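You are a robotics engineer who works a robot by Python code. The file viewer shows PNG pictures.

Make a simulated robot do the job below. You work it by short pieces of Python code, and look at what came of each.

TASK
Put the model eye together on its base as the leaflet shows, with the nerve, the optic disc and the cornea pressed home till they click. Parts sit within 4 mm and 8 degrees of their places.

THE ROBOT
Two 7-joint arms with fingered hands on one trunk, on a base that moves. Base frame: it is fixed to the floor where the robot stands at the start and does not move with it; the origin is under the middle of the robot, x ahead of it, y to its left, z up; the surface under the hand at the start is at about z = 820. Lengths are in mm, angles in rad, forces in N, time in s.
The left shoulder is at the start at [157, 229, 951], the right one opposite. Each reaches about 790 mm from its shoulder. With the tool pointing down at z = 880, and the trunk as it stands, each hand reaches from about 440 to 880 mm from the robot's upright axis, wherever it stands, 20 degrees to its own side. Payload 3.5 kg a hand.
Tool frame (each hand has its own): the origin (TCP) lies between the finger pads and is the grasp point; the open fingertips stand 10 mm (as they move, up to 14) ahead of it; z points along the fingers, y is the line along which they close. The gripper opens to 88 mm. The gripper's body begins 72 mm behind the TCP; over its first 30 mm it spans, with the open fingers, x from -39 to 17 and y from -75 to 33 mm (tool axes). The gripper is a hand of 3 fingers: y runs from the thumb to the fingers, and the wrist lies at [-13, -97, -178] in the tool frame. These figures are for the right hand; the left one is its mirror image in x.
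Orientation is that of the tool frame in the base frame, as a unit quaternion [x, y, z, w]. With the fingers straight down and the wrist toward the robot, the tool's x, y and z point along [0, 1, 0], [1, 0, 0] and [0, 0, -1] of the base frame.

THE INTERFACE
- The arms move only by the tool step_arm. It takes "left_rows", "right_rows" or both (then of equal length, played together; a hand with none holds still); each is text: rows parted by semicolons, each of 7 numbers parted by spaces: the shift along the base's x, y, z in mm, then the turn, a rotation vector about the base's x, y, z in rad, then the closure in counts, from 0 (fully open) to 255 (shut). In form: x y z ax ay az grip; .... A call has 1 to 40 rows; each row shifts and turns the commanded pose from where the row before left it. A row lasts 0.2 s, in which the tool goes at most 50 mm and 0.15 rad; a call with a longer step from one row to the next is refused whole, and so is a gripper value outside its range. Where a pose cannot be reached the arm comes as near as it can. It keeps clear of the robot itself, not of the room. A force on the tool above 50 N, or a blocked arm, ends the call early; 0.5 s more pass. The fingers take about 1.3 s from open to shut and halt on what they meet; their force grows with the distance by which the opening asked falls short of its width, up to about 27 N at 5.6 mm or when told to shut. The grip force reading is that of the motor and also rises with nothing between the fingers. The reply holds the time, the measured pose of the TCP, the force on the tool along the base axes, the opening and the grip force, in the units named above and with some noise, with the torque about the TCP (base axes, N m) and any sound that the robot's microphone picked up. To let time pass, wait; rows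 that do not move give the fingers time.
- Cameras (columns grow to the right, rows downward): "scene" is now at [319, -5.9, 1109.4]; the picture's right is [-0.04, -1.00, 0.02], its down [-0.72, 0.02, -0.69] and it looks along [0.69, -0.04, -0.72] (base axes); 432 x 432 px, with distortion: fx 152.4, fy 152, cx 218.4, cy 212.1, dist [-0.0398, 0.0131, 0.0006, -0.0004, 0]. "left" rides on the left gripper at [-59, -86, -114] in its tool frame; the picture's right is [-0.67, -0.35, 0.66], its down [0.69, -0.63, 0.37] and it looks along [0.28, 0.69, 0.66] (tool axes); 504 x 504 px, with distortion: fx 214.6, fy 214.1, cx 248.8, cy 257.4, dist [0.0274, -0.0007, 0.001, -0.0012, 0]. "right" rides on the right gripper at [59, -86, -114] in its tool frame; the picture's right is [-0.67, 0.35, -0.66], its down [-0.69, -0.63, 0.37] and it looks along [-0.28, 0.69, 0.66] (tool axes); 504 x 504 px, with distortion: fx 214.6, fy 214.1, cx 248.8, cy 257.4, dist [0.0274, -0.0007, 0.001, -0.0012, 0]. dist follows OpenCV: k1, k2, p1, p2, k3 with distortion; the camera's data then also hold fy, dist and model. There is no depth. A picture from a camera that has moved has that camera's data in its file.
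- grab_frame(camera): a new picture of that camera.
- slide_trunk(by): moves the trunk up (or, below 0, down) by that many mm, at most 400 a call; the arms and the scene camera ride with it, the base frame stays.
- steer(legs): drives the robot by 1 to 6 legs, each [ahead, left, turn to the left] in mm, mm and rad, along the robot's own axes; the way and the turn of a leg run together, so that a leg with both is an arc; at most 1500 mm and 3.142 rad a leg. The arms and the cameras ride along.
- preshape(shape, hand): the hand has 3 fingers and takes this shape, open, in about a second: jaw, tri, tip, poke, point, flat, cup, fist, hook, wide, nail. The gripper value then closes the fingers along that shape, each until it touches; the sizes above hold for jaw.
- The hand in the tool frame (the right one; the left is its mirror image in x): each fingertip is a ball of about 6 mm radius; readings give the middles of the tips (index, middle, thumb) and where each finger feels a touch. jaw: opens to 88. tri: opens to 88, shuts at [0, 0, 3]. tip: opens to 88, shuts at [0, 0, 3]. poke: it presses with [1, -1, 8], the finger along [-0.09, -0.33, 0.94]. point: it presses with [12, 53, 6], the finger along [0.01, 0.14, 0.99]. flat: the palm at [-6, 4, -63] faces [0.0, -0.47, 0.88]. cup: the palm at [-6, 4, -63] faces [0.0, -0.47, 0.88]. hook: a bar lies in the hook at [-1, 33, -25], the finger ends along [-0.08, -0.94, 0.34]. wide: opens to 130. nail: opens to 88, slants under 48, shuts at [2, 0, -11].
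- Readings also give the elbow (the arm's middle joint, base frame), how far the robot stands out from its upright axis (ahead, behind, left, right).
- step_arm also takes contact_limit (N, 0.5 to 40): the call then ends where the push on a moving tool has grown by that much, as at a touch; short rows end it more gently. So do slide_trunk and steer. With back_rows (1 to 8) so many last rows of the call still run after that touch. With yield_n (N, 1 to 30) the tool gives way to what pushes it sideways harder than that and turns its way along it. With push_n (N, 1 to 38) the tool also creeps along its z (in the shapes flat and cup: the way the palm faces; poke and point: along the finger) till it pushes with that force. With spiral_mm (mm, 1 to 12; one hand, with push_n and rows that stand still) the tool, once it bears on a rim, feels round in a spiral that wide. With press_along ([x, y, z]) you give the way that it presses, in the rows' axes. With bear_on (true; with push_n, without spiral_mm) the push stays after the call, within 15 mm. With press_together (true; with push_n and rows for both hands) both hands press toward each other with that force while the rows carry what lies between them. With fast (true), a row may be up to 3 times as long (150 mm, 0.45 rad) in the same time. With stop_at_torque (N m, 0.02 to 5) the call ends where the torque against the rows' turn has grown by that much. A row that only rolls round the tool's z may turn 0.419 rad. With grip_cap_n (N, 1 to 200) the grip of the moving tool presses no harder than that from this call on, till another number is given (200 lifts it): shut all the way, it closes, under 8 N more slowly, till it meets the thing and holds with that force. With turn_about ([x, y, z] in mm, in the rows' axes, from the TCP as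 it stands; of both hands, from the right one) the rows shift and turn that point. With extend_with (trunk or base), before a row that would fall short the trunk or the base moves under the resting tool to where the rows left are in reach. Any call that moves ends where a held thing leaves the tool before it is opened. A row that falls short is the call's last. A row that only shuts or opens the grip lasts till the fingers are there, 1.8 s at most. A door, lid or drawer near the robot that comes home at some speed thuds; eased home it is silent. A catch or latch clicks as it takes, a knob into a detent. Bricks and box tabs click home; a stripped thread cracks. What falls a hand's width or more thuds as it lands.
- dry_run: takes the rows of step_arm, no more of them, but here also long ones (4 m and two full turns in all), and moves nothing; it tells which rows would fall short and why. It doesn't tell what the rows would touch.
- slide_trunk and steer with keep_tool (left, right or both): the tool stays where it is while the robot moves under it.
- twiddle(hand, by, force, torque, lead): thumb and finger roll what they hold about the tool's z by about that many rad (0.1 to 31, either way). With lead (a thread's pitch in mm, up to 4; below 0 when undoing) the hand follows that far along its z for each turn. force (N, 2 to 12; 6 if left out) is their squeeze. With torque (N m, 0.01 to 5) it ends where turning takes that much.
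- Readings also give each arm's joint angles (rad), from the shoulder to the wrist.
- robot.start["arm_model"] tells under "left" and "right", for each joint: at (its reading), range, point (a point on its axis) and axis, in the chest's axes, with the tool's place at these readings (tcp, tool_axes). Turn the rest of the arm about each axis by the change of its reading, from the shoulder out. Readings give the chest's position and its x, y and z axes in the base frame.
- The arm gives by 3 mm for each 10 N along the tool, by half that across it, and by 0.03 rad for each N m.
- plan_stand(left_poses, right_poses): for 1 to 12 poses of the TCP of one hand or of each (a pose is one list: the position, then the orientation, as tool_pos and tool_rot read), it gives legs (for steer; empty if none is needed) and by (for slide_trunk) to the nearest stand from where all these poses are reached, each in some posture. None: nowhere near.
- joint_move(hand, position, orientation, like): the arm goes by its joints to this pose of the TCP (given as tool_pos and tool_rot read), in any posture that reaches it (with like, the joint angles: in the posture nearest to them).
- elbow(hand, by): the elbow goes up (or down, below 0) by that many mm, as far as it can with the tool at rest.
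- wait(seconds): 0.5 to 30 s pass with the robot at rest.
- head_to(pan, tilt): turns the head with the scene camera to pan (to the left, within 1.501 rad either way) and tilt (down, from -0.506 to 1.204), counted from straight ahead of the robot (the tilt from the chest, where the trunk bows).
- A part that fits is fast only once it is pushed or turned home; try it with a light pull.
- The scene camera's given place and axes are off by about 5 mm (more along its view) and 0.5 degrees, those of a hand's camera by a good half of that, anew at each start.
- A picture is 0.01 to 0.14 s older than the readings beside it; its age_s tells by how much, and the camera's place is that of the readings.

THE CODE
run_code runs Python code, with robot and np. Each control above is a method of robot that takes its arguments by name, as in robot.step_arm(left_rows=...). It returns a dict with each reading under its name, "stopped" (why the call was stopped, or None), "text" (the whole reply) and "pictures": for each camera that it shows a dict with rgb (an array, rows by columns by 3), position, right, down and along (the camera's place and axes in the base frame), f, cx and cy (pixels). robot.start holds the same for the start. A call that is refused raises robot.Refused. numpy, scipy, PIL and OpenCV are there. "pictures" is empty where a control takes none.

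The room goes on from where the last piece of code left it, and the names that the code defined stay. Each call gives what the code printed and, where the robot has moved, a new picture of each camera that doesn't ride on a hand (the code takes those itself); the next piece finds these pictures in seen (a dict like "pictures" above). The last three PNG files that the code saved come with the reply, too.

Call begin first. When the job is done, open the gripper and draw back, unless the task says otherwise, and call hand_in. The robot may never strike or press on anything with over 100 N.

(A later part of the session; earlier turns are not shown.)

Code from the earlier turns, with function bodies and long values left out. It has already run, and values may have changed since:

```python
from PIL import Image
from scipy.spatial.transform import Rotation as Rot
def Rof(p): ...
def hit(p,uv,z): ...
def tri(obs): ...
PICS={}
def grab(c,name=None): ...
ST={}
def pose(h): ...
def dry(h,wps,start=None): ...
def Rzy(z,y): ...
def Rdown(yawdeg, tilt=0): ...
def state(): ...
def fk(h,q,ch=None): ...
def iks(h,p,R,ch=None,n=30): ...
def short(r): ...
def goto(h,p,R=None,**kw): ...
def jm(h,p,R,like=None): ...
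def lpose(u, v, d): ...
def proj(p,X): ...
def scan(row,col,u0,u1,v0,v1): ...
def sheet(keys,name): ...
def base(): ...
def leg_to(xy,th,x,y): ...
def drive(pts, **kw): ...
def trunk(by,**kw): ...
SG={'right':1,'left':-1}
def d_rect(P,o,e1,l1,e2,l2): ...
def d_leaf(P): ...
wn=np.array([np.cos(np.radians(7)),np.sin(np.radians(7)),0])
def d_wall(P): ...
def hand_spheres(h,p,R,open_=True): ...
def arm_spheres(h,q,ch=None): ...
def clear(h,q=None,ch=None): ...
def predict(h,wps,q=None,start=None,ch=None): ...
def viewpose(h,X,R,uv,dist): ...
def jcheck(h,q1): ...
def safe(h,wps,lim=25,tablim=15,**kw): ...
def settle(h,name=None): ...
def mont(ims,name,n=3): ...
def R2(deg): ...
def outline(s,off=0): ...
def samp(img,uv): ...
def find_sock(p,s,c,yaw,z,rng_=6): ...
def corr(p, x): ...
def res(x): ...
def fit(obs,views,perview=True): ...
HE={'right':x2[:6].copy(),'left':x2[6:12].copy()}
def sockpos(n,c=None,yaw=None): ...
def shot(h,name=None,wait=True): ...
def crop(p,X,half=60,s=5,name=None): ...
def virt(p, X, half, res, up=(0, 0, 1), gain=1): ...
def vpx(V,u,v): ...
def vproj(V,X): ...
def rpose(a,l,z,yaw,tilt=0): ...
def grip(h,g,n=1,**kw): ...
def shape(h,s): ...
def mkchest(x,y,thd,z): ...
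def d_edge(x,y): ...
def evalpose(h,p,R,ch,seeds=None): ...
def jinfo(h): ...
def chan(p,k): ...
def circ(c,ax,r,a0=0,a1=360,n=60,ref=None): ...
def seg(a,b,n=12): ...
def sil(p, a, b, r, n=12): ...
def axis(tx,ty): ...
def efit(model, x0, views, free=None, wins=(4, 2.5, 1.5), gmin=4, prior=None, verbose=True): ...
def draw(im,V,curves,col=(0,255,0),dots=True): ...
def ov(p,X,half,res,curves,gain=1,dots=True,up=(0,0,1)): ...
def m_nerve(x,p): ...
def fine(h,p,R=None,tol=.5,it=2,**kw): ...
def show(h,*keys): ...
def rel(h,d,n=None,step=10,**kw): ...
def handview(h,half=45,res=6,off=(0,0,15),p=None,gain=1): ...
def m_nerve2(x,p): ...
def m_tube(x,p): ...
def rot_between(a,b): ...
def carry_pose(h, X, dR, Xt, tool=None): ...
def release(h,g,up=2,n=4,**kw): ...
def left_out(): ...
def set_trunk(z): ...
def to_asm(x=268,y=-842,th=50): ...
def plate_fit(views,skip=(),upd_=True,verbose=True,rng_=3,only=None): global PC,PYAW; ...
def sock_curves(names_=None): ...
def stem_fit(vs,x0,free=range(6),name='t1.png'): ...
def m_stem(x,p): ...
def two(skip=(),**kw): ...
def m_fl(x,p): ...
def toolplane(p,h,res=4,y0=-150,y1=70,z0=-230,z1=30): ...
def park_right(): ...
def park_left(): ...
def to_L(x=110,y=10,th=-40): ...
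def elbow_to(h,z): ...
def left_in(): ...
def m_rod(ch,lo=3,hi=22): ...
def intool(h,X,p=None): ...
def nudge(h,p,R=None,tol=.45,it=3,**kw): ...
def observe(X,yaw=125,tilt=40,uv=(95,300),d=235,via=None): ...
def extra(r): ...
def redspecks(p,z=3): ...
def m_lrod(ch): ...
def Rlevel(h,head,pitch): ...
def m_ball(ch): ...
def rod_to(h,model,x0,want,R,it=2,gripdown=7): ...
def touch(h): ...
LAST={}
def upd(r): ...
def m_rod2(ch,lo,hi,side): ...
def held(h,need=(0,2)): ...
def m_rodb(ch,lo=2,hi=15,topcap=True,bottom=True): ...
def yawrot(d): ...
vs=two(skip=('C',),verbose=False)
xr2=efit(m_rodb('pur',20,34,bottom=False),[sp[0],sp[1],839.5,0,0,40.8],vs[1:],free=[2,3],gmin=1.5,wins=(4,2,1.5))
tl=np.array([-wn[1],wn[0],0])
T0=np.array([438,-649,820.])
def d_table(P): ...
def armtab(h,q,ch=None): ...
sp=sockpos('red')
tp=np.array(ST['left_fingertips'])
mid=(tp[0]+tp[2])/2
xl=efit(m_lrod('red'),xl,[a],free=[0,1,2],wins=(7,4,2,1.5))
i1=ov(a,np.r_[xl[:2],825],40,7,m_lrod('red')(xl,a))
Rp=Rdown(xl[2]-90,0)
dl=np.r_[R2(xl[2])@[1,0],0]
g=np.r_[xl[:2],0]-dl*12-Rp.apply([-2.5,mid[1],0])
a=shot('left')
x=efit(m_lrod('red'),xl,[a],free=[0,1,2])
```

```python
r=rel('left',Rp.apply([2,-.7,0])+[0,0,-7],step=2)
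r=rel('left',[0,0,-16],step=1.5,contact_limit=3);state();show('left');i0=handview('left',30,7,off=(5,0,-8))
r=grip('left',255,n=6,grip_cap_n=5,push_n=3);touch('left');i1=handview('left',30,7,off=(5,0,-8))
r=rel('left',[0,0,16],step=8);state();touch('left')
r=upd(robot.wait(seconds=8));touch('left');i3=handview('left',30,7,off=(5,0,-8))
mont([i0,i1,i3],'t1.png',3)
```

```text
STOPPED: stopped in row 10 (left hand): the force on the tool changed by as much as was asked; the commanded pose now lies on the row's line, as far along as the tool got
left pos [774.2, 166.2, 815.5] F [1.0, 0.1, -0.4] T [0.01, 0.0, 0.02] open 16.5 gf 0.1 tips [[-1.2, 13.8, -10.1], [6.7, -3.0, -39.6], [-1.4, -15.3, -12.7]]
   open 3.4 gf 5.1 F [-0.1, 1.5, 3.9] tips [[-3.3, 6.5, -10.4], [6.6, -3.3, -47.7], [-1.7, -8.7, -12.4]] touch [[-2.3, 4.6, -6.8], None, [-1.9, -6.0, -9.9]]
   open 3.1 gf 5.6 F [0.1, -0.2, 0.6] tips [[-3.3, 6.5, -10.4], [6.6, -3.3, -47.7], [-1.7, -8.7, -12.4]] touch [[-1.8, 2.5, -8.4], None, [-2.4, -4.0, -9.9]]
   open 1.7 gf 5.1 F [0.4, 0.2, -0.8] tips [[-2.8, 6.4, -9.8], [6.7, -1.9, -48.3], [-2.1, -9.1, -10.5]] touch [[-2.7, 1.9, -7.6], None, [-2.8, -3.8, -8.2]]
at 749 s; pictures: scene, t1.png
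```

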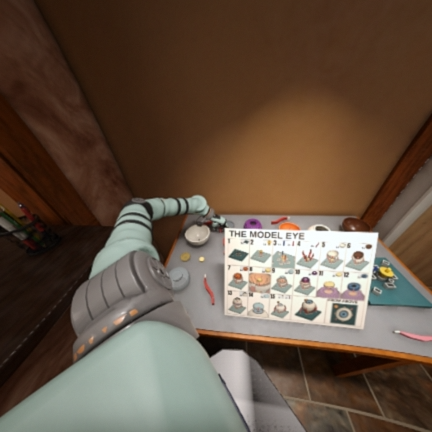

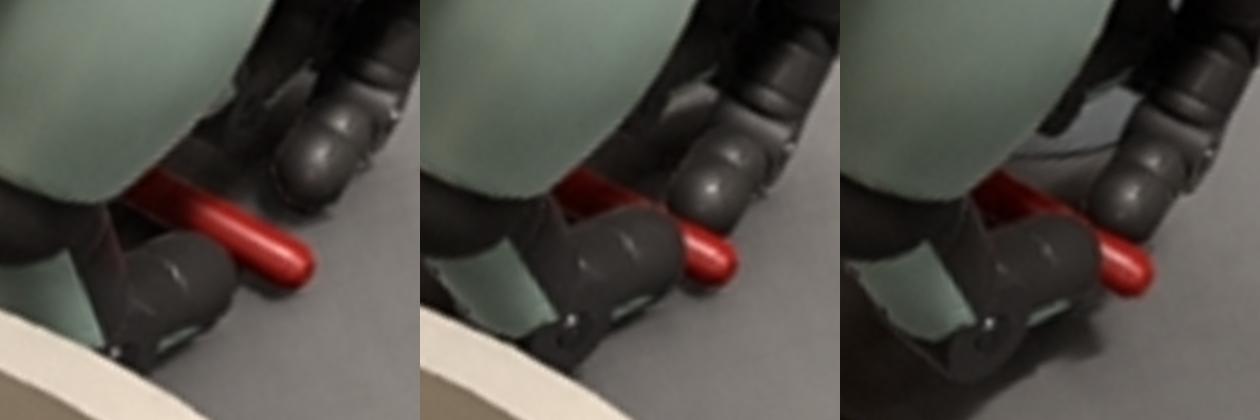

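```python
rel('left',[0,0,50],step=10)
safe('left',[([745,140,980],Rdown(-60,0)),([700,100,1110],Rdown(-55,0)),([660,60,1220],Rdown(-50,0))],step=25);held('left');jinfo('left')
drive([('m',70,-100),('m',100,-600)]);held('left')
safe('left',[([600,-540,1170],Rdown(-15,0))],step=25)
drive([('m',170,-820),('t',10),('m',300,-930),('t',55)],keep_tool='left');held('left');jinfo('left');jinfo('right')
upd(robot.head_to(pan=0,tilt=.7));
```

```text
open 2.2 gf 5.3 F [0.0, 0.1, 1.1] tips [[-2.3, 4.8, -10.6], [6.7, -1.9, -48.3], [-2.1, -8.8, -12.0]] touch [[-2.1, 1.4, -7.6], None, [-2.5, -4.2, -8.2]]
left pos [660.8, 59.7, 1220.6] q [0.517, 2.241, -0.218, 1.895, 2.525, -1.121, 0.368] elb [422.5, 361.2, 1376.2] {'leaf': 149, 'wall': 240, 'tab': 311, 'counter': 200}
base [110.3, -599.6, -0.642] stopped None out [458.0, 251.0, 551.0, 576.0]
   open 1.6 gf 5.1 F [0.0, 0.4, 0.5] tips [[-2.3, 4.8, -10.6], [6.7, -1.9, -48.3], [-0.4, -9.4, -12.7]] touch [[-2.2, 1.5, -6.7], None, [-1.5, -4.3, -8.1]]
  >> {'cut short': 'leg 1'}
base [135.5, -702.4, -0.652] stopped None out [456.0, 248.0, 535.0, 575.0]
   open 1.5 gf 4.5 F [-0.1, 0.1, -0.5] tips [[-2.3, 4.8, -10.6], [6.7, -1.9, -48.3], [-2.3, -8.1, -11.4]] touch [[-0.9, 2.6, -7.2], None, [-1.4, -6.2, -8.4]]
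left pos [598.6, -539.0, 1167.9] q [1.421, 2.566, -1.011, 2.51, 2.138, -1.293, 1.206] elb [330.4, -271.9, 1333.4] {'leaf': 199, 'wall': 287, 'tab': 324, 'counter': 671}
right pos [361.2, -1119.1, 1230.1] q [1.241, 1.552, -0.508, 2.136, 2.101, -1.271, 0.696] elb [-31.5, -1212.0, 1264.0] {'leaf': 731, 'wall': 594, 'tab': 321, 'counter': 1238}
at 766 s; pictures: scene
```

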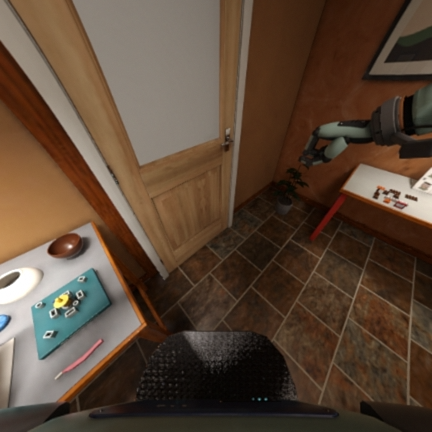

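```python
drive([('t',5),('m',175,-830),('m',300,-920),('t',50)],keep_tool='left');held('left');jinfo('left');jinfo('right')
```

```text
base [302.6, -920.9, 0.87] stopped None out [515.0, 251.0, 413.0, 577.0]
   open 1.5 gf 4.5 F [-0.2, -0.7, -0.4] tips [[-2.3, 4.8, -10.6], [6.7, -1.9, -48.3], [-2.0, -7.7, -12.3]] touch [[0.0, 1.5, -6.4], None, [-0.8, -4.2, -6.0]]
left pos [603.3, -542.3, 1168.0] q [1.538, 0.761, -0.799, 1.677, 2.066, -1.637, 0.581] elb [260.5, -439.0, 1224.1] {'leaf': 207, 'wall': 283, 'tab': 326, 'counter': 795}
right pos [732.3, -717.2, 1231.6] q [1.241, 1.557, -0.503, 2.143, 2.105, -1.269, 0.7] elb [803.9, -1113.3, 1265.0] {'leaf': 385, 'wall': 148, 'tab': 321, 'counter': 1133}
at 786 s; pictures: scene
```

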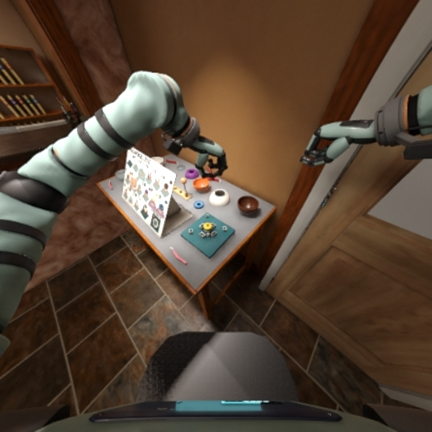

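```python
set_trunk(1120)
safe('left',[([640,-500,960],Rdown(0,0))],step=25);held('left');jinfo('left')
observe([640,-500,960],yaw=100,tilt=62,uv=(95,300),d=230)
vs=two(skip=('C',),upd_=False,verbose=False)
pp,RR=pose('left');mont([virt(p,pp+[0,0,5],40,6.5,gain=1.5)[0] for p in vs],'t1.png',2)
```

```text
chest [319.7, -901.0, 1121.5] pitch 10.1 [-196.0, 258.0] None
   open 0.6 gf 5.0 F [0.1, 0.8, -0.1] tips [[-3.1, 4.2, -11.1], [6.7, -1.9, -48.3], [-3.7, -9.0, -10.7]] touch [[-0.2, 0.9, -6.7], None, [0.3, -5.1, -6.3]]
left pos [640.3, -500.1, 959.0] q [1.484, 0.798, -1.072, 1.744, 1.62, -1.286, 0.764] elb [265.3, -415.4, 1108.2] {'leaf': 110, 'wall': 309, 'tab': 155, 'counter': 758}
right pos [724.3, -569.8, 1035.6] q [0.665, 0.984, -0.49, 2.063, 0.888, -0.115, 0.298] elb [801.1, -1048.5, 974.1] {'leaf': 235, 'wall': 133, 'tab': 98, 'counter': 995}
at 792 s; pictures: scene, t1.png
```

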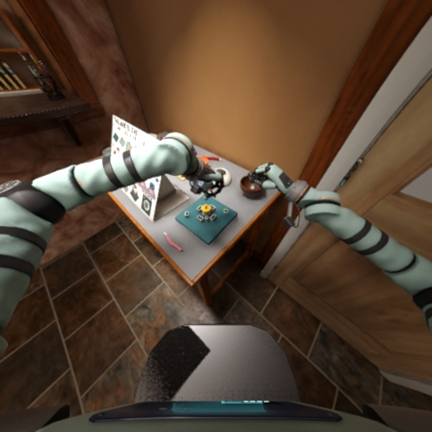

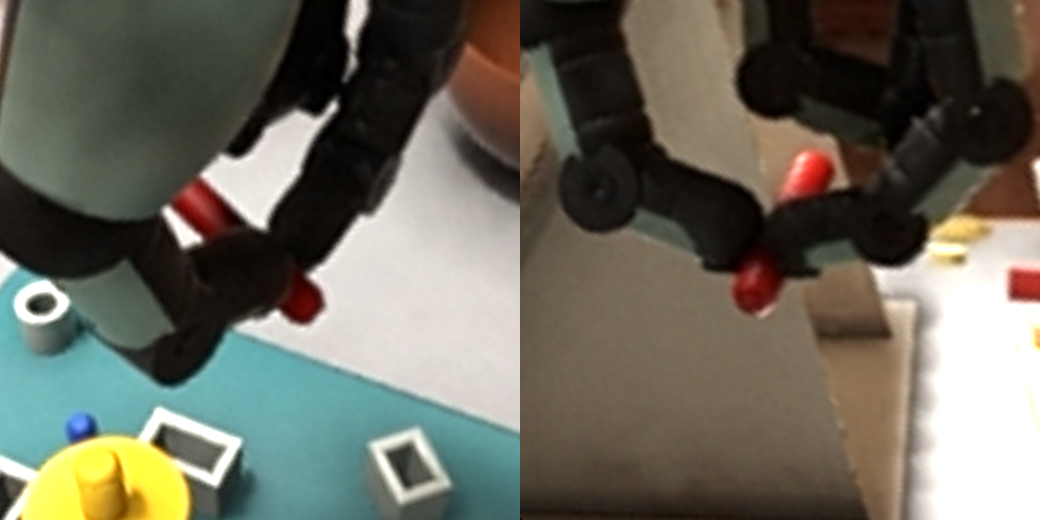

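```python
Rq=Rdown(5,0)
safe('left',[([583,-543,900],Rq),([583,-543,852],Rq)],step=12,tablim=10);touch('left')
r=rel('left',[0,0,-22],step=1.5,contact_limit=2);state();touch('left');print(ST['left_tool_pos'])
i0=handview('left',35,7,off=(5,0,-8),gain=1.4)
release('left',205,up=0,n=6);touch('left');rel('left',[0,0,45],step=8)
a=shot('left');mont([i0,virt(a,[583,-533,845],45,7*35/45,gain=1.4)[0]],'t1.png',2)
```

```text
open 0.3 gf 5.1 F [0.6, -0.3, 0.5] tips [[-4.3, 5.2, -10.7], [6.7, -1.9, -48.3], [-2.0, -8.4, -12.0]] touch [[0.7, 1.8, -5.4], None, [-0.1, -4.0, -6.2]]
STOPPED: stopped in row 10 (left hand): the force on the tool changed by as much as was asked; the commanded pose now lies on the row's line, as far along as the tool got
   open 0.2 gf 5.1 F [0.3, -0.4, 1.8] tips [[-4.3, 2.7, -12.8], [6.7, -1.9, -48.3], [-2.7, -6.7, -13.4]] touch None
[582.7, -542.2, 839.6]
   open 16.8 gf 0.1 F [0.3, -0.3, 0.0] tips [[-2.0, 14.6, -10.3], [8.1, -3.0, -40.3], [-2.2, -15.6, -11.9]] touch None
at 802 s; pictures: scene, t1.png
```

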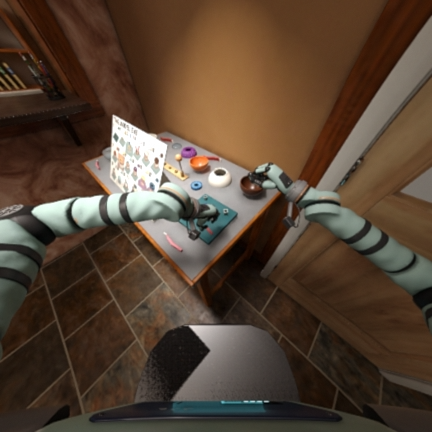

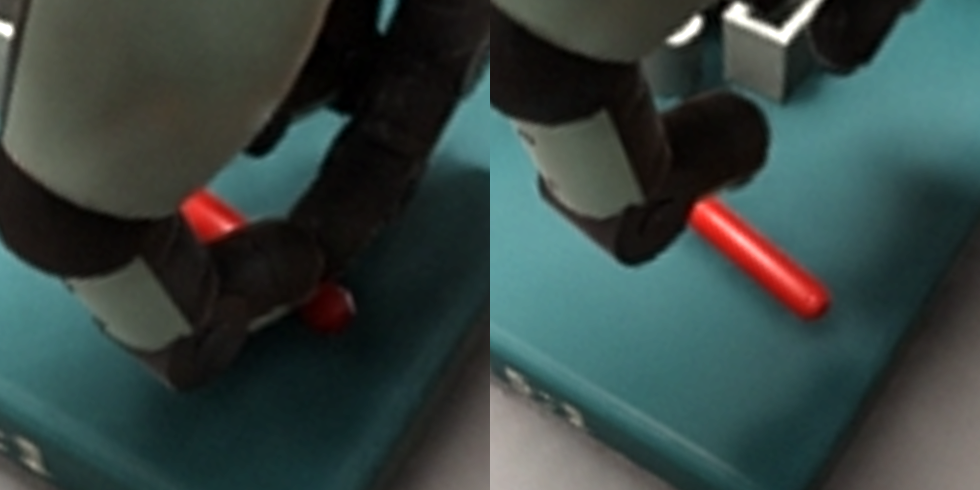

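```python
a=shot('left');xl=efit(m_lrod('red'),[582,-537,88,842.5,3.2,20.57],[a],free=[0,1,2],wins=(8,4,2,1.5))
safe('right',[([760,-640,1080],Rdown(100,40))])
safe('left',[([590,-520,980],Rdown(5,0))]);jinfo('left')
RLv=Rlevel('left',45,6);sp=sockpos('red')
q0=np.array(ST['left_joint angles'])
sol=[o for o in iks('left',np.r_[sp[:2],960],RLv,n=40)]
for o in sol[:10]: print(round(o[0],2),o[1].round(2),o[2].round(),armtab('left',o[1]))
# candidate orientation paths
def cand(yaw1): return [([600,-510,990],Rdown(yaw1,0)),([600,-510,990],Rlevel('left',yaw1-90,45)),([600,-510,990],Rlevel('left',0,25)),([600,-500,980],Rlevel('left',45,10)),(np.r_[sp[:2],960],RLv)]
for y1 in (5,40,60):
    print(y1,predict('left',cand(y1)),short(dry('left',cand(y1))))
w=[([600,-510,990],Rot.from_rotvec((RLv*Rdown(5).inv()).as_rotvec()*t)*Rdown(5)) for t in (.33,.66,1)]
print(predict('left',w),short(dry('left',w)))
```

```text
fit [ 584.94 -540.96   87.69  842.5     3.2    20.57] n 34 med 0.22 sd [0.12 0.21 0.67]
left pos [592.5, -519.4, 981.7] q [1.513, 0.937, -1.066, 2.0, 1.616, -1.368, 1.044] elb [230.4, -404.2, 1122.9] {'leaf': 142, 'wall': 358, 'tab': 175, 'counter': 745}
0.48 [ 0.75  0.07 -0.88  1.8   1.21  2.33 -1.37] [ 299. -594.  864.] 29
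0.4 [ 0.81  0.12 -0.93  1.8   1.18  2.47 -1.42] [ 302. -576.  875.] 32
0.39 [ 0.66 -0.01 -0.8   1.8   1.23  2.13 -1.3 ] [ 295. -627.  850.] 26
0.31 [ 0.85  0.15 -0.97  1.8   0.07 -2.55 -2.55] [ 304. -566.  882.] 35
0.27 [ 0.86  0.16 -0.98  1.8   0.13 -2.59 -2.5 ] [ 305. -561.  886.] 37
0.21 [ 0.88  0.18 -1.    1.81  0.2  -2.65 -2.44] [ 306. -555.  890.] 39
0.2 [ 2.33 -0.04 -2.37  1.79 -2.59  2.03  0.57] [ 457. -634. 1233.] 112
0.19 [ 0.48 -0.21 -0.64  1.79  1.22  1.76 -1.19] [ 294. -698.  838.] 34
0.12 [ 2.41 -0.13 -2.44  1.79 -2.41  1.86  0.69] [ 462. -667. 1238.] 112
0.12 [ 0.92  0.2  -1.03  1.81  0.32 -2.74 -2.33] [ 309. -547.  897.] 43
5 ({'leaf': 45, 'wall': 305, 'tab': -39, 'counter': 731, 'err': 0.001}, array([ 0.444, -0.26 , -0.607,  1.784, -0.924, -1.67 ,  2.992])) {}
40 ({'leaf': 99, 'wall': 305, 'tab': -39, 'counter': 734, 'err': 0.001}, array([ 0.444, -0.26 , -0.607,  1.784, -0.924, -1.67 ,  2.992])) {'left hand would fall short': "row 16 (row 16: the arm would meet the robot's body; short by 23.0 mm and 0.07 rad; another posture of the arm reaches the last pose; with extend_with the robot looks for a place from which the rows are in reach)"}
60 ({'leaf': 104, 'wall': 305, 'tab': -39, 'counter': 733, 'err': 0.001}, array([ 0.444, -0.26 , -0.607,  1.784, -0.924, -1.67 ,  2.992])) {'left hand would fall short': "row 16 (row 16: the arm would meet the robot's body; short by 23.0 mm and 0.07 rad; another posture of the arm reaches the last pose; with extend_with the robot looks for a place from which the rows are in reach)"}
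({'leaf': 117, 'wall': 299, 'tab': -37, 'counter': 737, 'err': 0.001}, array([ 0.503, -0.222, -0.691,  1.875, -0.798, -1.863,  2.992])) {}
at 806 s; pictures: scene
```

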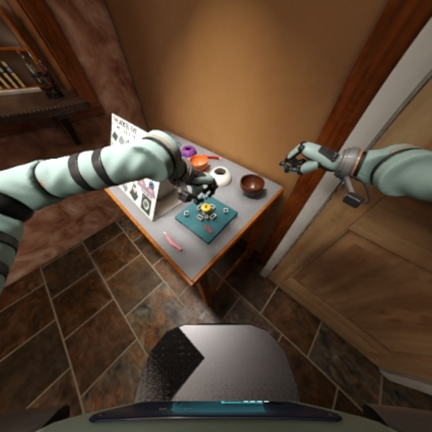

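```python
shape('right','nail');grip('right',255,n=2,grip_cap_n=6);touch('right');grip('right',208);touch('right')
def Rlean(h,yaw,lean):
    # lean>0: camera side (index side) goes up, fingers point away from the own side
    return Rdown(yaw,0)*Rot.from_euler('y',lean*SG[h],degrees=True)
print(Rlean('left',45,40).as_matrix().round(2),Rlean('right',45,50).as_matrix().round(2))
print(short(dry('left',[([600,-530,930],Rlean('left',45,40))])),predict('left',[([600,-530,930],Rlean('left',45,40))]))
print(short(dry('right',[([650,-580,990],Rlean('right',60,50))])),predict('right',[([650,-580,990],Rlean('right',60,50))]))
tp=np.array(ST['left_fingertips']);mid=(tp[0]+tp[2])/2
Rp=Rdown(xl[2]-90,0);dl=np.r_[R2(xl[2])@[1,0],0]
g=np.r_[xl[:2],0]+dl*9-Rp.apply([-2.5,mid[1],0])
safe('left',[([g[0],g[1],880],Rp)],step=20);fine('left',[g[0],g[1],855],Rp)
a=shot('left');x=efit(m_lrod('red'),xl,[a],free=[0,1,2]);print(intool('left',np.r_[x[:2],842.5]-dl*20.5))
Image.fromarray(ov(a,np.r_[xl[:2],845],40,7,m_lrod('red')(x,a),gain=1.3)).save('t1.png')
```

```text
open 0.0 gf 6.0 F [0.3, -0.7, -0.3] tips [[4.9, 1.9, -11.3], [-6.9, -2.7, -46.0], [2.3, -6.5, -11.1]] touch None
   open 15.9 gf 0.0 F [0.1, 0.0, 0.3] tips [[1.7, 13.1, -9.9], [-6.8, -4.1, -38.8], [1.5, -14.5, -12.3]] touch None
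[[-0.54  0.71  0.45]
 [ 0.54  0.71 -0.45]
 [-0.64  0.   -0.77]] [[-0.45  0.71 -0.54]
 [ 0.45  0.71  0.54]
 [ 0.77  0.   -0.64]]
{} ({'leaf': 125, 'wall': 355, 'tab': 114, 'counter': 738, 'err': 0.0}, array([ 1.088,  0.942, -0.931,  2.119,  1.083, -1.089,  1.899]))
{} ({'leaf': 219, 'wall': 104, 'tab': 170, 'counter': 977, 'err': 0.0}, array([ 1.246,  1.199, -1.044,  2.138,  1.292, -0.662,  1.706]))
numpy/_core/fromnumeric.py:3860: RuntimeWarning: Mean of empty slice.
  return _methods._mean(a, axis=axis, dtype=dtype,
numpy/_core/_methods.py:144: RuntimeWarning: invalid value encountered in scalar divide
  ret = ret.dtype.type(ret / rcount)
fit [ 595.53 -337.14   87.1   842.5     3.2    20.57] n 0 med nan sd None
[172.982   1.618  13.014]
at 817 s; pictures: scene, t1.png
```

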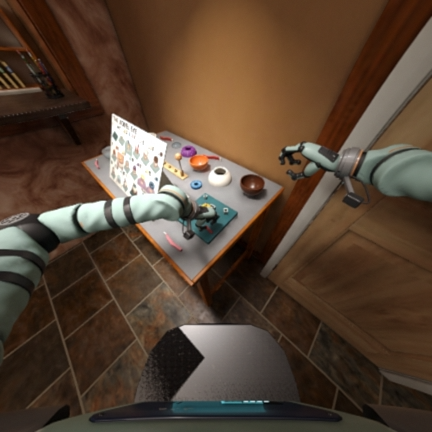

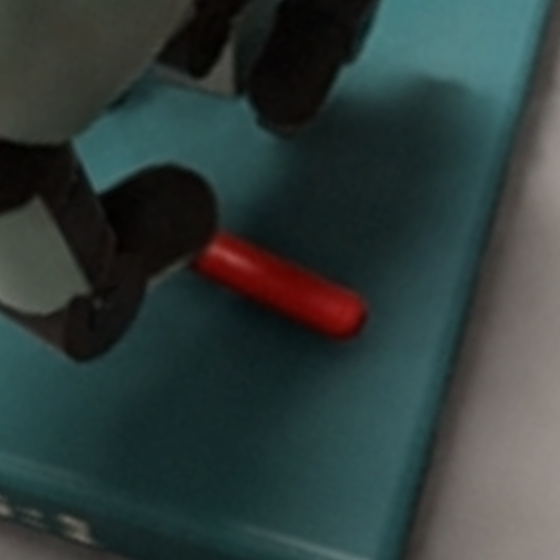

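```python
_efit=efit
def efit(model,x0,views,free=None,prior=None,damp=.05,**kw):
    x0=np.array(x0,float)
    pr=lambda x:np.r_[(x-x0)*damp,(np.atleast_1d(prior(x)) if prior else [])]
    return _efit(model,x0,views,free=free,prior=pr,**kw)
V=virt(a,np.r_[xl[:2],845],40,7)[1];e0=hit(*vpx(V,345,316),842.5);e1=hit(*vpx(V,222,257),842.5);print(e0,e1)
dl=(e1-e0)/np.linalg.norm(e1-e0);xl=np.r_[(e0+dl*17.4)[:2],np.degrees(np.arctan2(dl[1],dl[0])),842.5,3.2,20.57]
xl=efit(m_lrod('red'),xl,[a],free=[0,1,2],wins=(2.5,1.5));dl=np.r_[R2(xl[2])@[1,0],0];print(intool('left',np.r_[xl[:2],842.5]-dl*20.5))
Image.fromarray(ov(a,np.r_[xl[:2],845],40,6,m_lrod('red')(xl,a),gain=1.3)).save('t1.png')
```

```text
[ 585.264 -551.345  842.5  ] [ 586.373 -530.521  842.5  ]
fit [ 586.22 -533.1    87.42  842.5     3.2    20.57] n 35 med 0.07 sd [0.13 0.15 0.74]
[-23.199  -0.019  12.999]
at 817 s; pictures: t1.png
```

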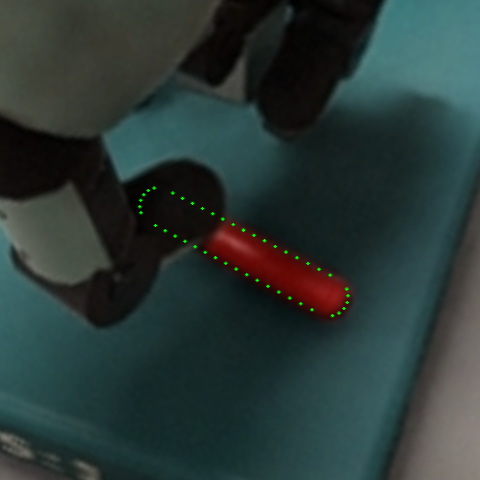

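```python
r=rel('left',Rp.apply([6,.5,0])+[0,0,-8],step=2)
r=rel('left',[0,0,-16],step=1.5,contact_limit=3);state();show('left');print(LAST.get('left_touch'));i0=handview('left',30,7,off=(-5,0,-8),gain=1.4)
assert ST['left_tool_pos'][2]<837
r=grip('left',255,n=6,grip_cap_n=5,push_n=3);touch('left')
r=rel('left',[0,0,24],step=8);held('left');i3=handview('left',30,7,off=(-5,0,-8),gain=1.4)
mont([i0,i3],'t1.png',2)
```

```text
STOPPED: stopped in row 10 (left hand): the force on the tool changed by as much as was asked; the commanded pose now lies on the row's line, as far along as the tool got
left pos [586.5, -524.7, 836.6] F [-2.7, -0.5, 1.3] T [0.03, -0.02, -0.03] open 16.9 gf 0.0 tips [[-2.0, 14.6, -10.3], [7.2, -4.4, -38.8], [-2.2, -15.6, -11.9]]
[None, [11.9, 32.3, -20.9], None]
   open 2.5 gf 3.2 F [0.5, -0.6, 1.7] tips [[-3.9, 4.5, -10.0], [7.8, -3.7, -47.2], [-1.8, -10.1, -12.4]] touch [[-1.7, 1.0, -6.0], None, [-1.0, -4.9, -8.3]]
   open 1.9 gf 2.8 F [0.4, -0.4, 0.6] tips [[-3.9, 4.5, -10.0], [7.4, -2.2, -44.8], [-1.8, -10.1, -12.4]] touch [[-1.2, 0.3, -6.9], None, [-0.2, -5.3, -6.9]]
at 827 s; pictures: scene, t1.png
```

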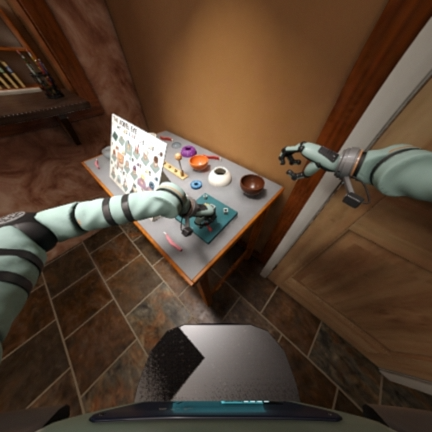

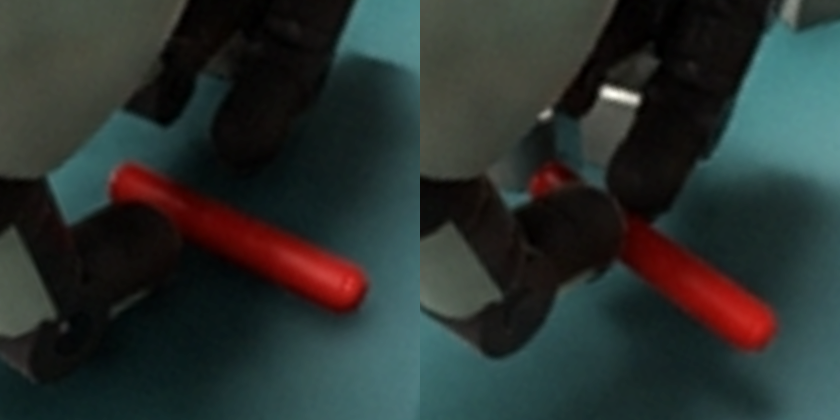

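```python
rel('left',[-9,-8,-14],step=6);r=rel('left',[0,0,-14],step=1.5,contact_limit=2);show('left')
release('left',208,up=0,n=5);rel('left',[0,0,14],step=5)
a=shot('left');pp,RR=pose('left');V=virt(a,[pp[0],pp[1]-8,845],40,7,gain=1.3);Image.fromarray(V[0]).save('t1.png');V=V[1];show('left')
```

```text
STOPPED: stopped in row 8 (left hand): the force on the tool changed by as much as was asked; the commanded pose now lies on the row's line, as far along as the tool got
left pos [577.2, -530.5, 837.2] F [0.2, -0.2, 1.1] T [0.02, 0.02, 0.0] open 2.2 gf 3.3 tips [[-3.9, 4.5, -10.0], [7.4, -2.2, -44.8], [-1.8, -10.1, -12.4]]
left pos [578.5, -531.5, 852.4] F [0.2, 0.3, 0.3] T [-0.02, -0.02, 0.01] open 15.4 gf 0.1 tips [[-1.5, 13.1, -10.2], [7.5, -4.0, -40.1], [-1.8, -15.1, -12.8]]
at 834 s; pictures: scene, t1.png
```

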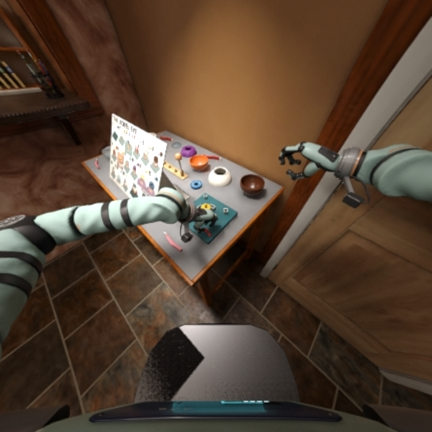

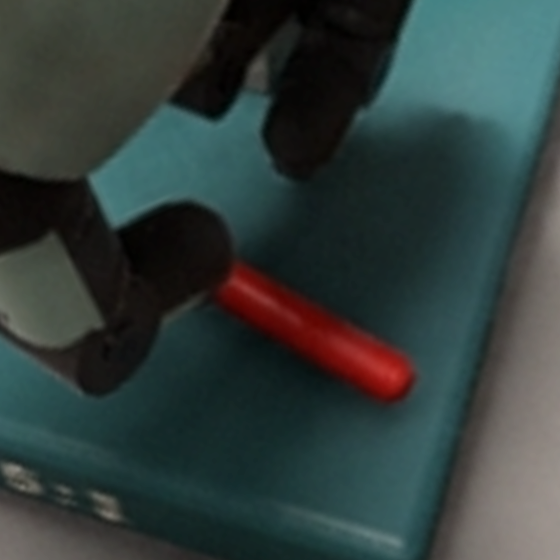

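```python
e0=hit(*vpx(V,392,380),842.5);e1=hit(*vpx(V,245,292),842.5)
dl=(e1-e0)/np.linalg.norm(e1-e0);xl=np.r_[(e0+dl*17.4)[:2],np.degrees(np.arctan2(dl[1],dl[0])),842.5,3.2,20.57]
xl=efit(m_lrod('red'),xl,[a],free=[0,1,2],wins=(2.5,1.5));dl=np.r_[R2(xl[2])@[1,0],0];print(intool('left',np.r_[xl[:2],842.5]-dl*20.5))
Rp=Rdown(xl[2]-90,0);g=np.r_[xl[:2],0]+dl*7-Rp.apply([-2.5,-1,0])
goto('left',[g[0],g[1],847],Rp,step=3)
r=rel('left',[0,0,-16],step=1.5,contact_limit=3);state();show('left');print(LAST.get('left_touch'));i0=handview('left',30,7,off=(-5,0,-8),gain=1.4)
r=grip('left',255,n=6,grip_cap_n=5,push_n=3);touch('left');print(ST['left_tool_pos'])
r=rel('left',[0,0,24],step=8);held('left');i3=handview('left',30,7,off=(-5,0,-8),gain=1.4)
mont([i0,i3],'t1.png',2)
```

```text
fit [ 574.9  -542.37   82.92  842.5     3.2    20.57] n 40 med 0.08 sd [0.08 0.14 0.49]
[-31.405  -4.991   9.936]
STOPPED: stopped in row 9 (left hand): the force on the tool changed by as much as was asked; the commanded pose now lies on the row's line, as far along as the tool got
left pos [576.1, -533.2, 835.8] F [-1.2, 0.5, 1.6] T [-0.03, -0.04, -0.02] open 16.7 gf 0.0 tips [[-1.7, 13.8, -11.1], [7.5, -4.0, -40.1], [-1.8, -15.1, -12.8]]
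[[-4.8, 11.7, -4.5], None, None]
   open 2.2 gf 5.0 F [-0.1, -0.4, 2.7] tips [[-3.6, 4.5, -9.9], [7.1, -2.0, -48.1], [-2.3, -9.0, -12.2]] touch [[-2.9, 1.9, -7.2], None, [-1.5, -4.1, -9.0]]
[576.2, -532.9, 835.8]
   open 1.8 gf 5.3 F [-0.4, -0.1, 0.5] tips [[-3.6, 4.5, -9.9], [7.1, -2.0, -48.1], [-2.3, -9.0, -12.2]] touch [[-2.5, 0.9, -7.8], None, [-1.5, -4.9, -9.3]]
at 843 s; pictures: scene, t1.png
```

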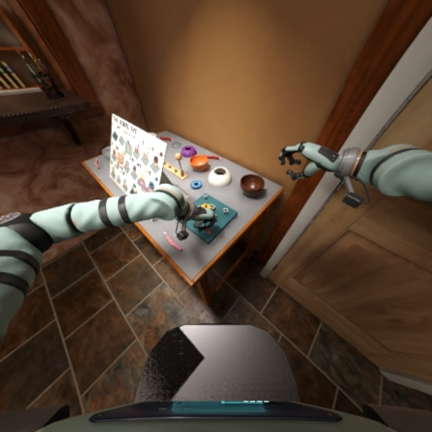

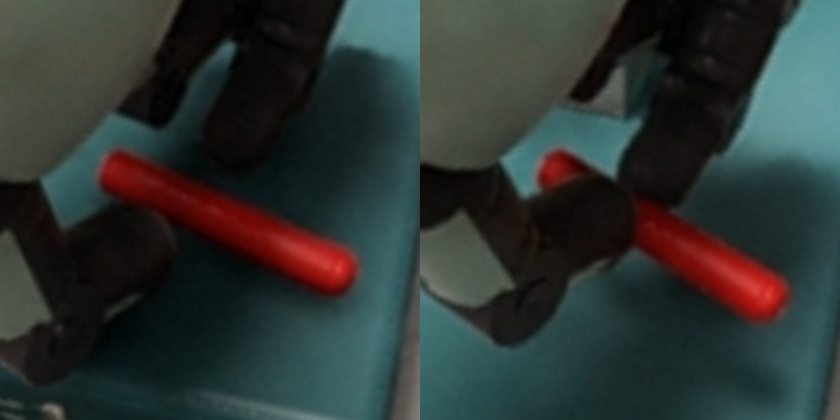

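```python
RH_L=Rlean('left',40,40);HP=np.array([635,-528,912.])
def hh_clear(pl,Rl_,pr,Rr2):
    A,ra=hand_spheres('left',np.array(pl),Rl_.as_matrix(),False);B,rb=hand_spheres('right',np.array(pr),Rr2.as_matrix(),False)
    ex=lambda h,p,R:(np.array(p)+R.apply([75*SG[h],-112,-138]))
    A=np.r_[A,[ex('left',pl,Rl_)]];B=np.r_[B,[ex('right',pr,Rr2)]];ra=np.r_[ra,24];rb=np.r_[rb,24];ra[0]=rb[0]=20
    D=np.linalg.norm(A[:,None]-B[None],axis=2)-ra[:,None]-rb[None];D[2:4,2:4]=99
    i,j=np.unravel_index(D.argmin(),D.shape);return round(D.min()),int(i),int(j)
end=HP+RH_L.apply([-30,-2,-8.5]);u=RH_L.apply([1,0,0])
for spin in (0,15,30):
    RH_R=Rzy(u,RH_L.apply([0,1,0]))*Rot.from_euler('z',-spin,degrees=True);pr=end-RH_R.apply([2.7,-1,-18.5])
    print(spin,RH_R.apply([0,1,0]).round(2),hh_clear(HP,RH_L,pr,RH_R),predict('right',[(pr-u*60,RH_R),(pr,RH_R)]))
```

```text
0 [0.77 0.64 0.  ] (4, 4, 2) ({'leaf': 175, 'wall': 116, 'tab': 90, 'counter': 949, 'err': 0.001}, array([ 0.933,  0.776, -0.841,  2.103,  0.774, -1.201,  2.218]))
15 [0.63 0.75 0.2 ] (0, 4, 2) ({'leaf': 169, 'wall': 115, 'tab': 71, 'counter': 941, 'err': 0.0}, array([ 0.833,  0.766, -0.773,  2.079,  0.676, -0.955,  1.848]))
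30 [0.46 0.8  0.38] (-2, 4, 2) ({'leaf': 164, 'wall': 113, 'tab': 63, 'counter': 935, 'err': 0.0}, array([ 0.78 ,  0.772, -0.739,  2.027,  0.684, -0.687,  1.444]))
at 843 s; pictures: none, as the robot has not moved
```

```python
safe('left',[([600,-535,925],Rdown(10,0)),(HP,RH_L)],step=15,astep=.08);held('left')
RH_R=Rzy(u,RH_L.apply([0,1,0]));pr=end-RH_R.apply([2.7,-1,-18.5])
safe('right',[(pr-u*120+[0,0,20],RH_R),(pr-u*35,RH_R)],step=25);jinfo('right')
vs=two(skip=('C',),upd_=False)
def m_rode(ch,lo=2.5,hi=17):
    # x: free end, direction (azimuth, elevation) into the rod
    def m(x,p):
        b=x[:3];ax=dirv(x[3],x[4]);v=p['position']-b;v/=np.linalg.norm(v);up=ax-v*(ax@v)
        return [(s,ch,1) for s in sil(p,b+ax*lo,b+ax*hi,3.1,12)]+[(circ(b+ax*2.5,v,3.1,-60,60,8,-up),ch,1)]
    return m
def dirv(az,el): return np.r_[R2(az)@[1,0]*np.cos(np.radians(el)),np.sin(np.radians(el))]
pp,RR=pose('left');end=pp+RR.apply([-30,-2,-8.5])
ims=[virt(p,end,35,7.5,gain=1.3) for p in vs];Vs=[i[1] for i in ims];mont([i[0] for i in ims],'t1.png',2)
```

```text
open 1.5 gf 5.0 F [0.2, -0.6, 0.4] tips [[-3.6, 4.5, -9.9], [7.1, -2.0, -48.1], [-2.3, -9.0, -12.2]] touch [[-2.7, 1.1, -8.0], None, [-2.6, -4.9, -8.6]]
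right pos [653.1, -552.0, 946.1] q [1.023, 0.942, -0.892, 2.201, 0.834, -1.169, 2.314] elb [822.3, -972.3, 1015.8] {'leaf': 205, 'wall': 122, 'tab': 129, 'counter': 969}
plate [ 624.12 -469.93   10.21] n [4, 4] med res 0.33 bad [(0, 'W'), (1, 'W')]
at 851 s; pictures: scene, t1.png
```

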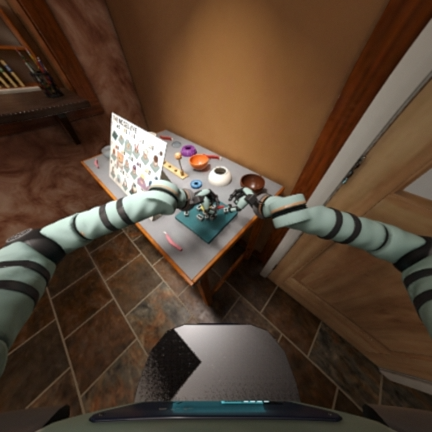

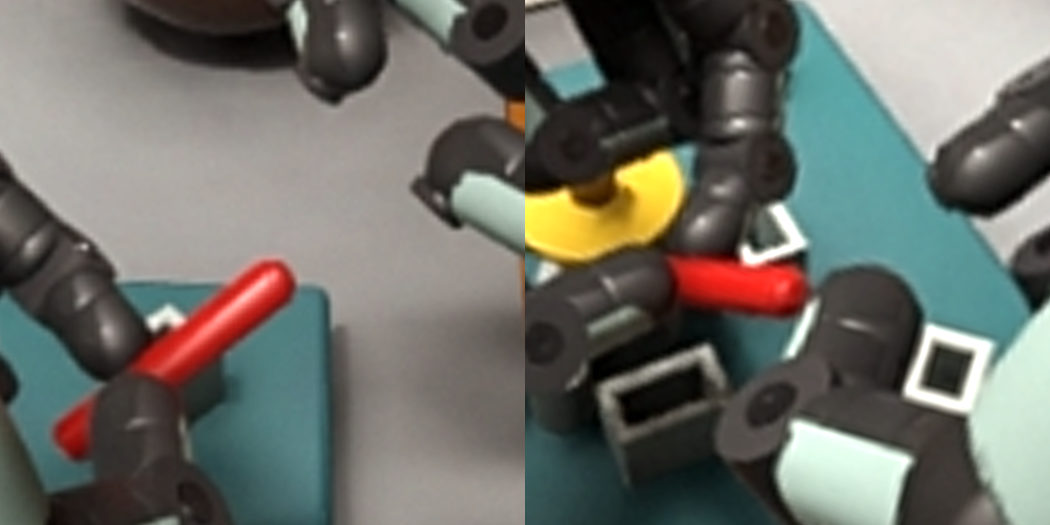

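```python
e0,_=tri([vpx(Vs[0],273,283),vpx(Vs[1],787-525,291)]);print(e0,_)
xe=efit(m_rode('red',2.5,16),np.r_[e0-u*2.5,130,-40],vs,wins=(4,2.5,1.5))
u=dirv(*xe[3:5]);print(u,RH_L.inv().apply(u),intool('right',xe[:3]))
RH_R=Rzy(u,RH_L.apply([0,1,0]));WANT=np.array([2.4,-1,-19.])
pr=xe[:3]-RH_R.apply(WANT)
goto('right',pr-u*16,RH_R,step=6,astep=.05)
vs=two(skip=('C',),upd_=False)
xe=efit(m_rode('red',2.5,16),xe,vs,wins=(2.5,1.5));print(intool('right',xe[:3]),pose('right')[1].inv().apply(dirv(*xe[3:5])))
def tipcurves(h,p):
    pp,RR=p['tools'][h];out=[]
    for t in np.array(p['st'][h+'_fingertips'])[[0,2]]:
        c=pp+RR.apply(t);v=p['position']-c;out.append(circ(c,v,6,0,360,24,[0,0,1]))
    return out
mont([ov(p,xe[:3],30,8.5,m_rode('red',2.5,16)(xe,p)+tipcurves('right',p),gain=1.3) for p in vs],'t1.png',2)
```

```text
[ 644.669 -544.913  933.951] [array([0.1, 0.3]), array([ 0. , -0.3])]
fit [ 644.68 -546.15  936.02  109.97  -44.91] n 69 med 0.19 sd [0.3  0.16 0.33 4.25 2.08]
[-0.242  0.666 -0.706] [0.963 0.243 0.113] [-1.503 -2.5   14.318]
plate [ 624.02 -469.8    10.29] n [4, 5] med res 0.18 bad [(0, 'W'), (1, 'W')]
fit [ 643.56 -546.15  937.49  109.76  -46.17] n 69 med 0.2 sd [0.37 0.14 0.41 3.28 1.69]
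[ 3.78  -3.219 -1.92 ] [-0.018 -0.002  1.   ]
at 854 s; pictures: scene, t1.png
```

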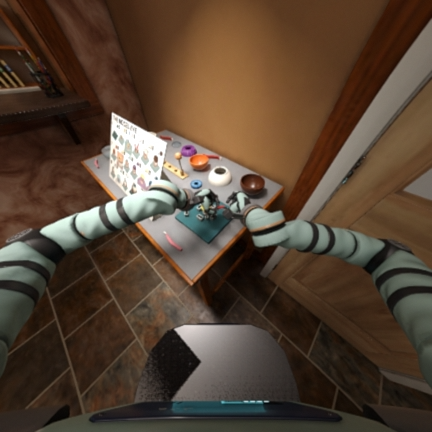

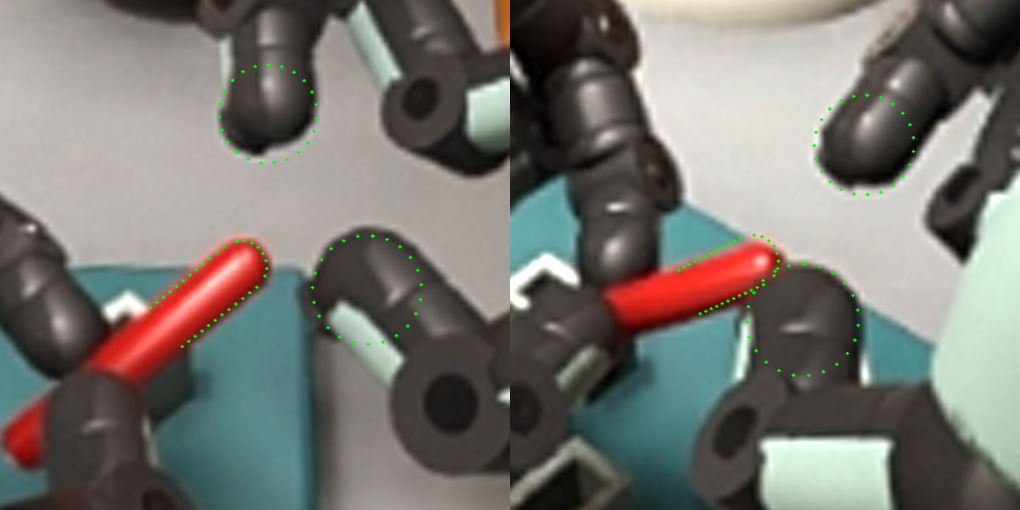

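```python
def shot(h,name=None,wait=True):
    if wait: state()
    p=grab(h)
    if h in HE: p=corr(p,HE[h])
    p['tools']={k:pose(k) for k in ('left','right')}; p['st']=dict(ST); p['raw']=(np.array(p['position']),Rof(p))
    if name: PICS[name]=p
    return p
def tool_v(p):
    # pose of the camera's own tool in the (plate-corrected) frame of picture p
    pp,RR=p['tools'][p['cam']];c0,R0=p['raw'];M=Rof(p).T@R0
    return p['position']+M@(pp-c0),Rot.from_matrix(M)*RR
def intool_v(p,X): pp,RR=tool_v(p);return RR.inv().apply(np.array(X,float)-pp)
def m_rode2(x,p):
    L=m_rode('red',2.5,16)(x,p)
    if p['cam']=='left':
        ax=dirv(x[3],x[4]);b=x[:3]+ax*40.8;v=p['position']-b;v/=np.linalg.norm(v);up=ax-v*(ax@v)
        L+=[(circ(b-ax*2.5,v,3.1,-90,90,14,up),'red',1)]
    return L
state();vs=[shot('left',wait=False),shot('right',wait=False)]
pinch=vs[0]['tools']['left'];pinch=pinch[0]+pinch[1].apply([-2.5,-1.9,-8.5])
def pri(x):
    d=pinch-x[:3];ax=dirv(x[3],x[4]);return (d-ax*(d@ax))*.8
xe=efit(m_rode2,xe,vs,wins=(3,2,1.5),prior=pri);u=dirv(*xe[3:5]);print(RH_L.inv().apply(u),intool('right',xe[:3]),pose('right')[1].inv().apply(u))
mont([ov(p,xe[:3],30,8.5,m_rode2(xe,p)+tipcurves('right',p),gain=1.3) for p in vs],'t1.png',2)
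```

```text
fit [ 643.95 -546.64  937.78  119.88  -38.4 ] n 86 med 0.12 sd [0.29 0.11 0.25 0.64 0.5 ]
[ 0.99   0.138 -0.02 ] [ 3.522 -3.085 -2.546] [ 0.139 -0.104  0.985]
at 854 s; pictures: scene, t1.png
```

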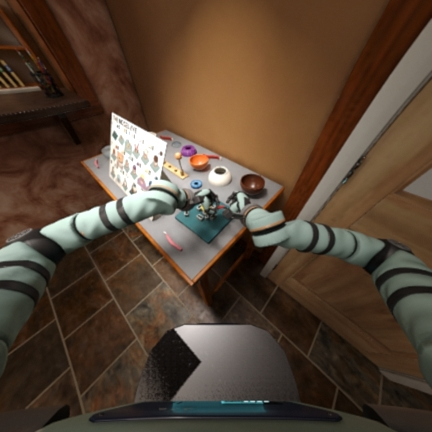

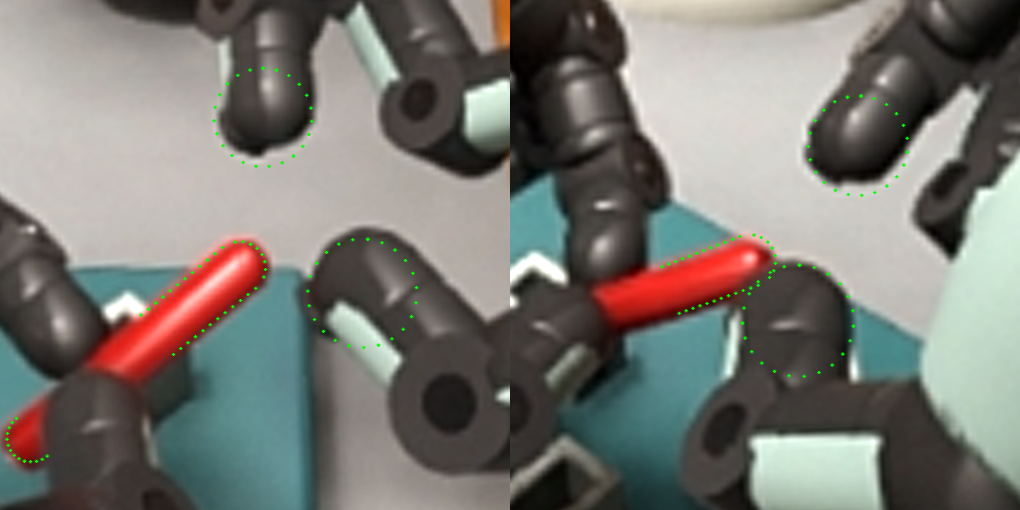

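```python
RH_R=Rzy(u,RH_L.apply([0,1,0]));WANT=np.array([2.4,-1,-19.])
def hfit():
    global xe,vs,u,pinch
    state();vs=[shot('left',wait=False),shot('right',wait=False)]
    pinch=vs[0]['tools']['left'];pinch=pinch[0]+pinch[1].apply([-2.5,-1.9,-8.5])
    xe=efit(m_rode2,xe,vs,wins=(2.5,1.5),prior=pri);u=dirv(*xe[3:5]);print('end in right tool',intool('right',xe[:3]),'at pinch',intool('right',xe[:3]+u*8.5),pose('right')[1].inv().apply(u))
goto('right',xe[:3]-RH_R.apply(WANT)-u*13,RH_R,step=4,astep=.05);hfit()
goto('right',xe[:3]-RH_R.apply(WANT),RH_R,step=3,contact_limit=2);hfit();touch('left');touch('right')
mont([ov(p,xe[:3],30,8.5,m_rode2(xe,p)+tipcurves('right',p),gain=1.3) for p in vs],'t1.png',2)
```

```text
fit [ 645.97 -546.5   935.6   123.15  -35.05] n 80 med 0.18 sd [0.18 0.13 0.22 0.49 0.43]
end in right tool [ 0.063  2.142 -7.218] at pinch [0.57  1.799 1.26 ] [ 0.06  -0.04   0.997]
fit [ 646.37 -546.03  937.01  125.69  -37.11] n 86 med 0.18 sd [0.2  0.13 0.2  0.61 0.48]
end in right tool [  5.379   0.284 -18.719] at pinch [  5.6    -0.391 -10.249] [ 0.026 -0.08   0.996]
   open 1.9 gf 4.5 F [0.1, -1.0, -0.6] tips [[-3.5, 4.7, -10.7], [7.1, -2.0, -48.1], [-3.6, -9.8, -12.3]] touch [[-3.7, 1.2, -8.0], None, [-2.5, -5.0, -9.4]]
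   open 16.0 gf 0.1 F [0.0, 0.7, 0.0] tips [[1.7, 13.1, -9.9], [-6.7, -2.9, -39.0], [1.5, -14.5, -12.3]] touch None
at 858 s; pictures: scene, t1.png
```

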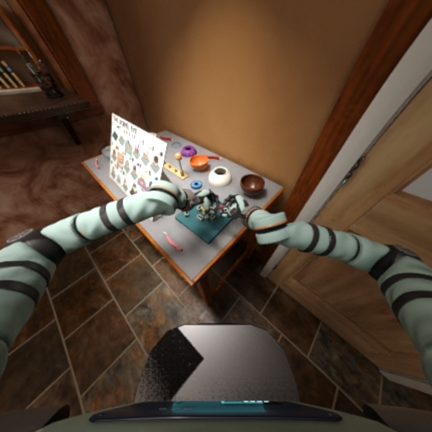

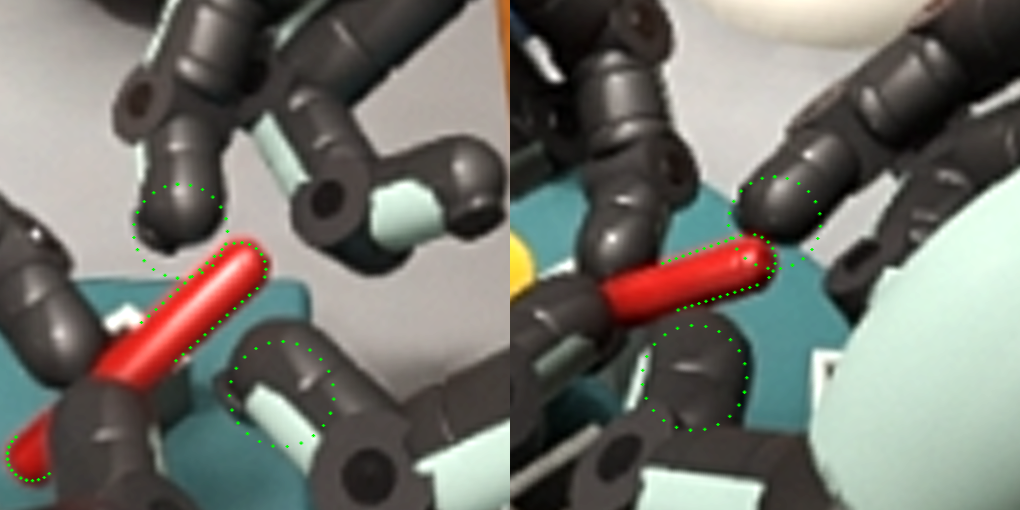

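```python
Vs=[virt(p,xe[:3],30,8.5)[1] for p in vs]
I,r1=tri([vpx(Vs[0],182,207),vpx(Vs[1],777-510,204)]);T,r2=tri([vpx(Vs[0],279,369),vpx(Vs[1],694-510,366)]);E,r3=tri([vpx(Vs[0],243,262),vpx(Vs[1],750-510,258)])
print(intool('right',I),intool('right',T),intool('right',E),r1,r2,r3)
vp=plate_fit(vs,skip=('C','W'),upd_=False)
Vp=[(q,)+V[1:] for q,V in zip(vp,Vs)]
obs=lambda a,b:[(vp[0],vpx(Vs[0],*a)[1]),(vp[1],vpx(Vs[1],*b)[1])]
for a_,b_ in [((182,207),(267,204)),((279,369),(184,366)),((243,262),(240,258))]:
    X,rr=tri(obs(a_,b_));print(intool_v(vp[1],X),intool_v(vp[0],X),rr)
```

```text
[  4.158  13.527 -12.486] [  3.167 -13.585 -13.836] [  5.964  -0.152 -17.146] [array([0. , 0.5]), array([ 0.1, -0.4])] [array([0.2, 1.3]), array([ 0.5, -1.2])] [array([0. , 0.3]), array([ 0.1, -0.3])]
plate [ 624.31 -470.07   10.35] n [3, 4] med res 0.18 bad []
[  3.999  13.809 -12.191] [-27.135  12.395  -3.667] [array([0. , 0.5]), array([ 0.1, -0.4])]
[  3.064 -13.557 -13.662] [-24.641 -14.899  -2.8  ] [array([0.2, 1.2]), array([ 0.4, -1.1])]
[  5.856  -0.018 -16.953] [-29.897  -1.972  -5.48 ] [array([0. , 0.3]), array([ 0.1, -0.3])]
at 858 s; pictures: none, as the robot has not moved
```

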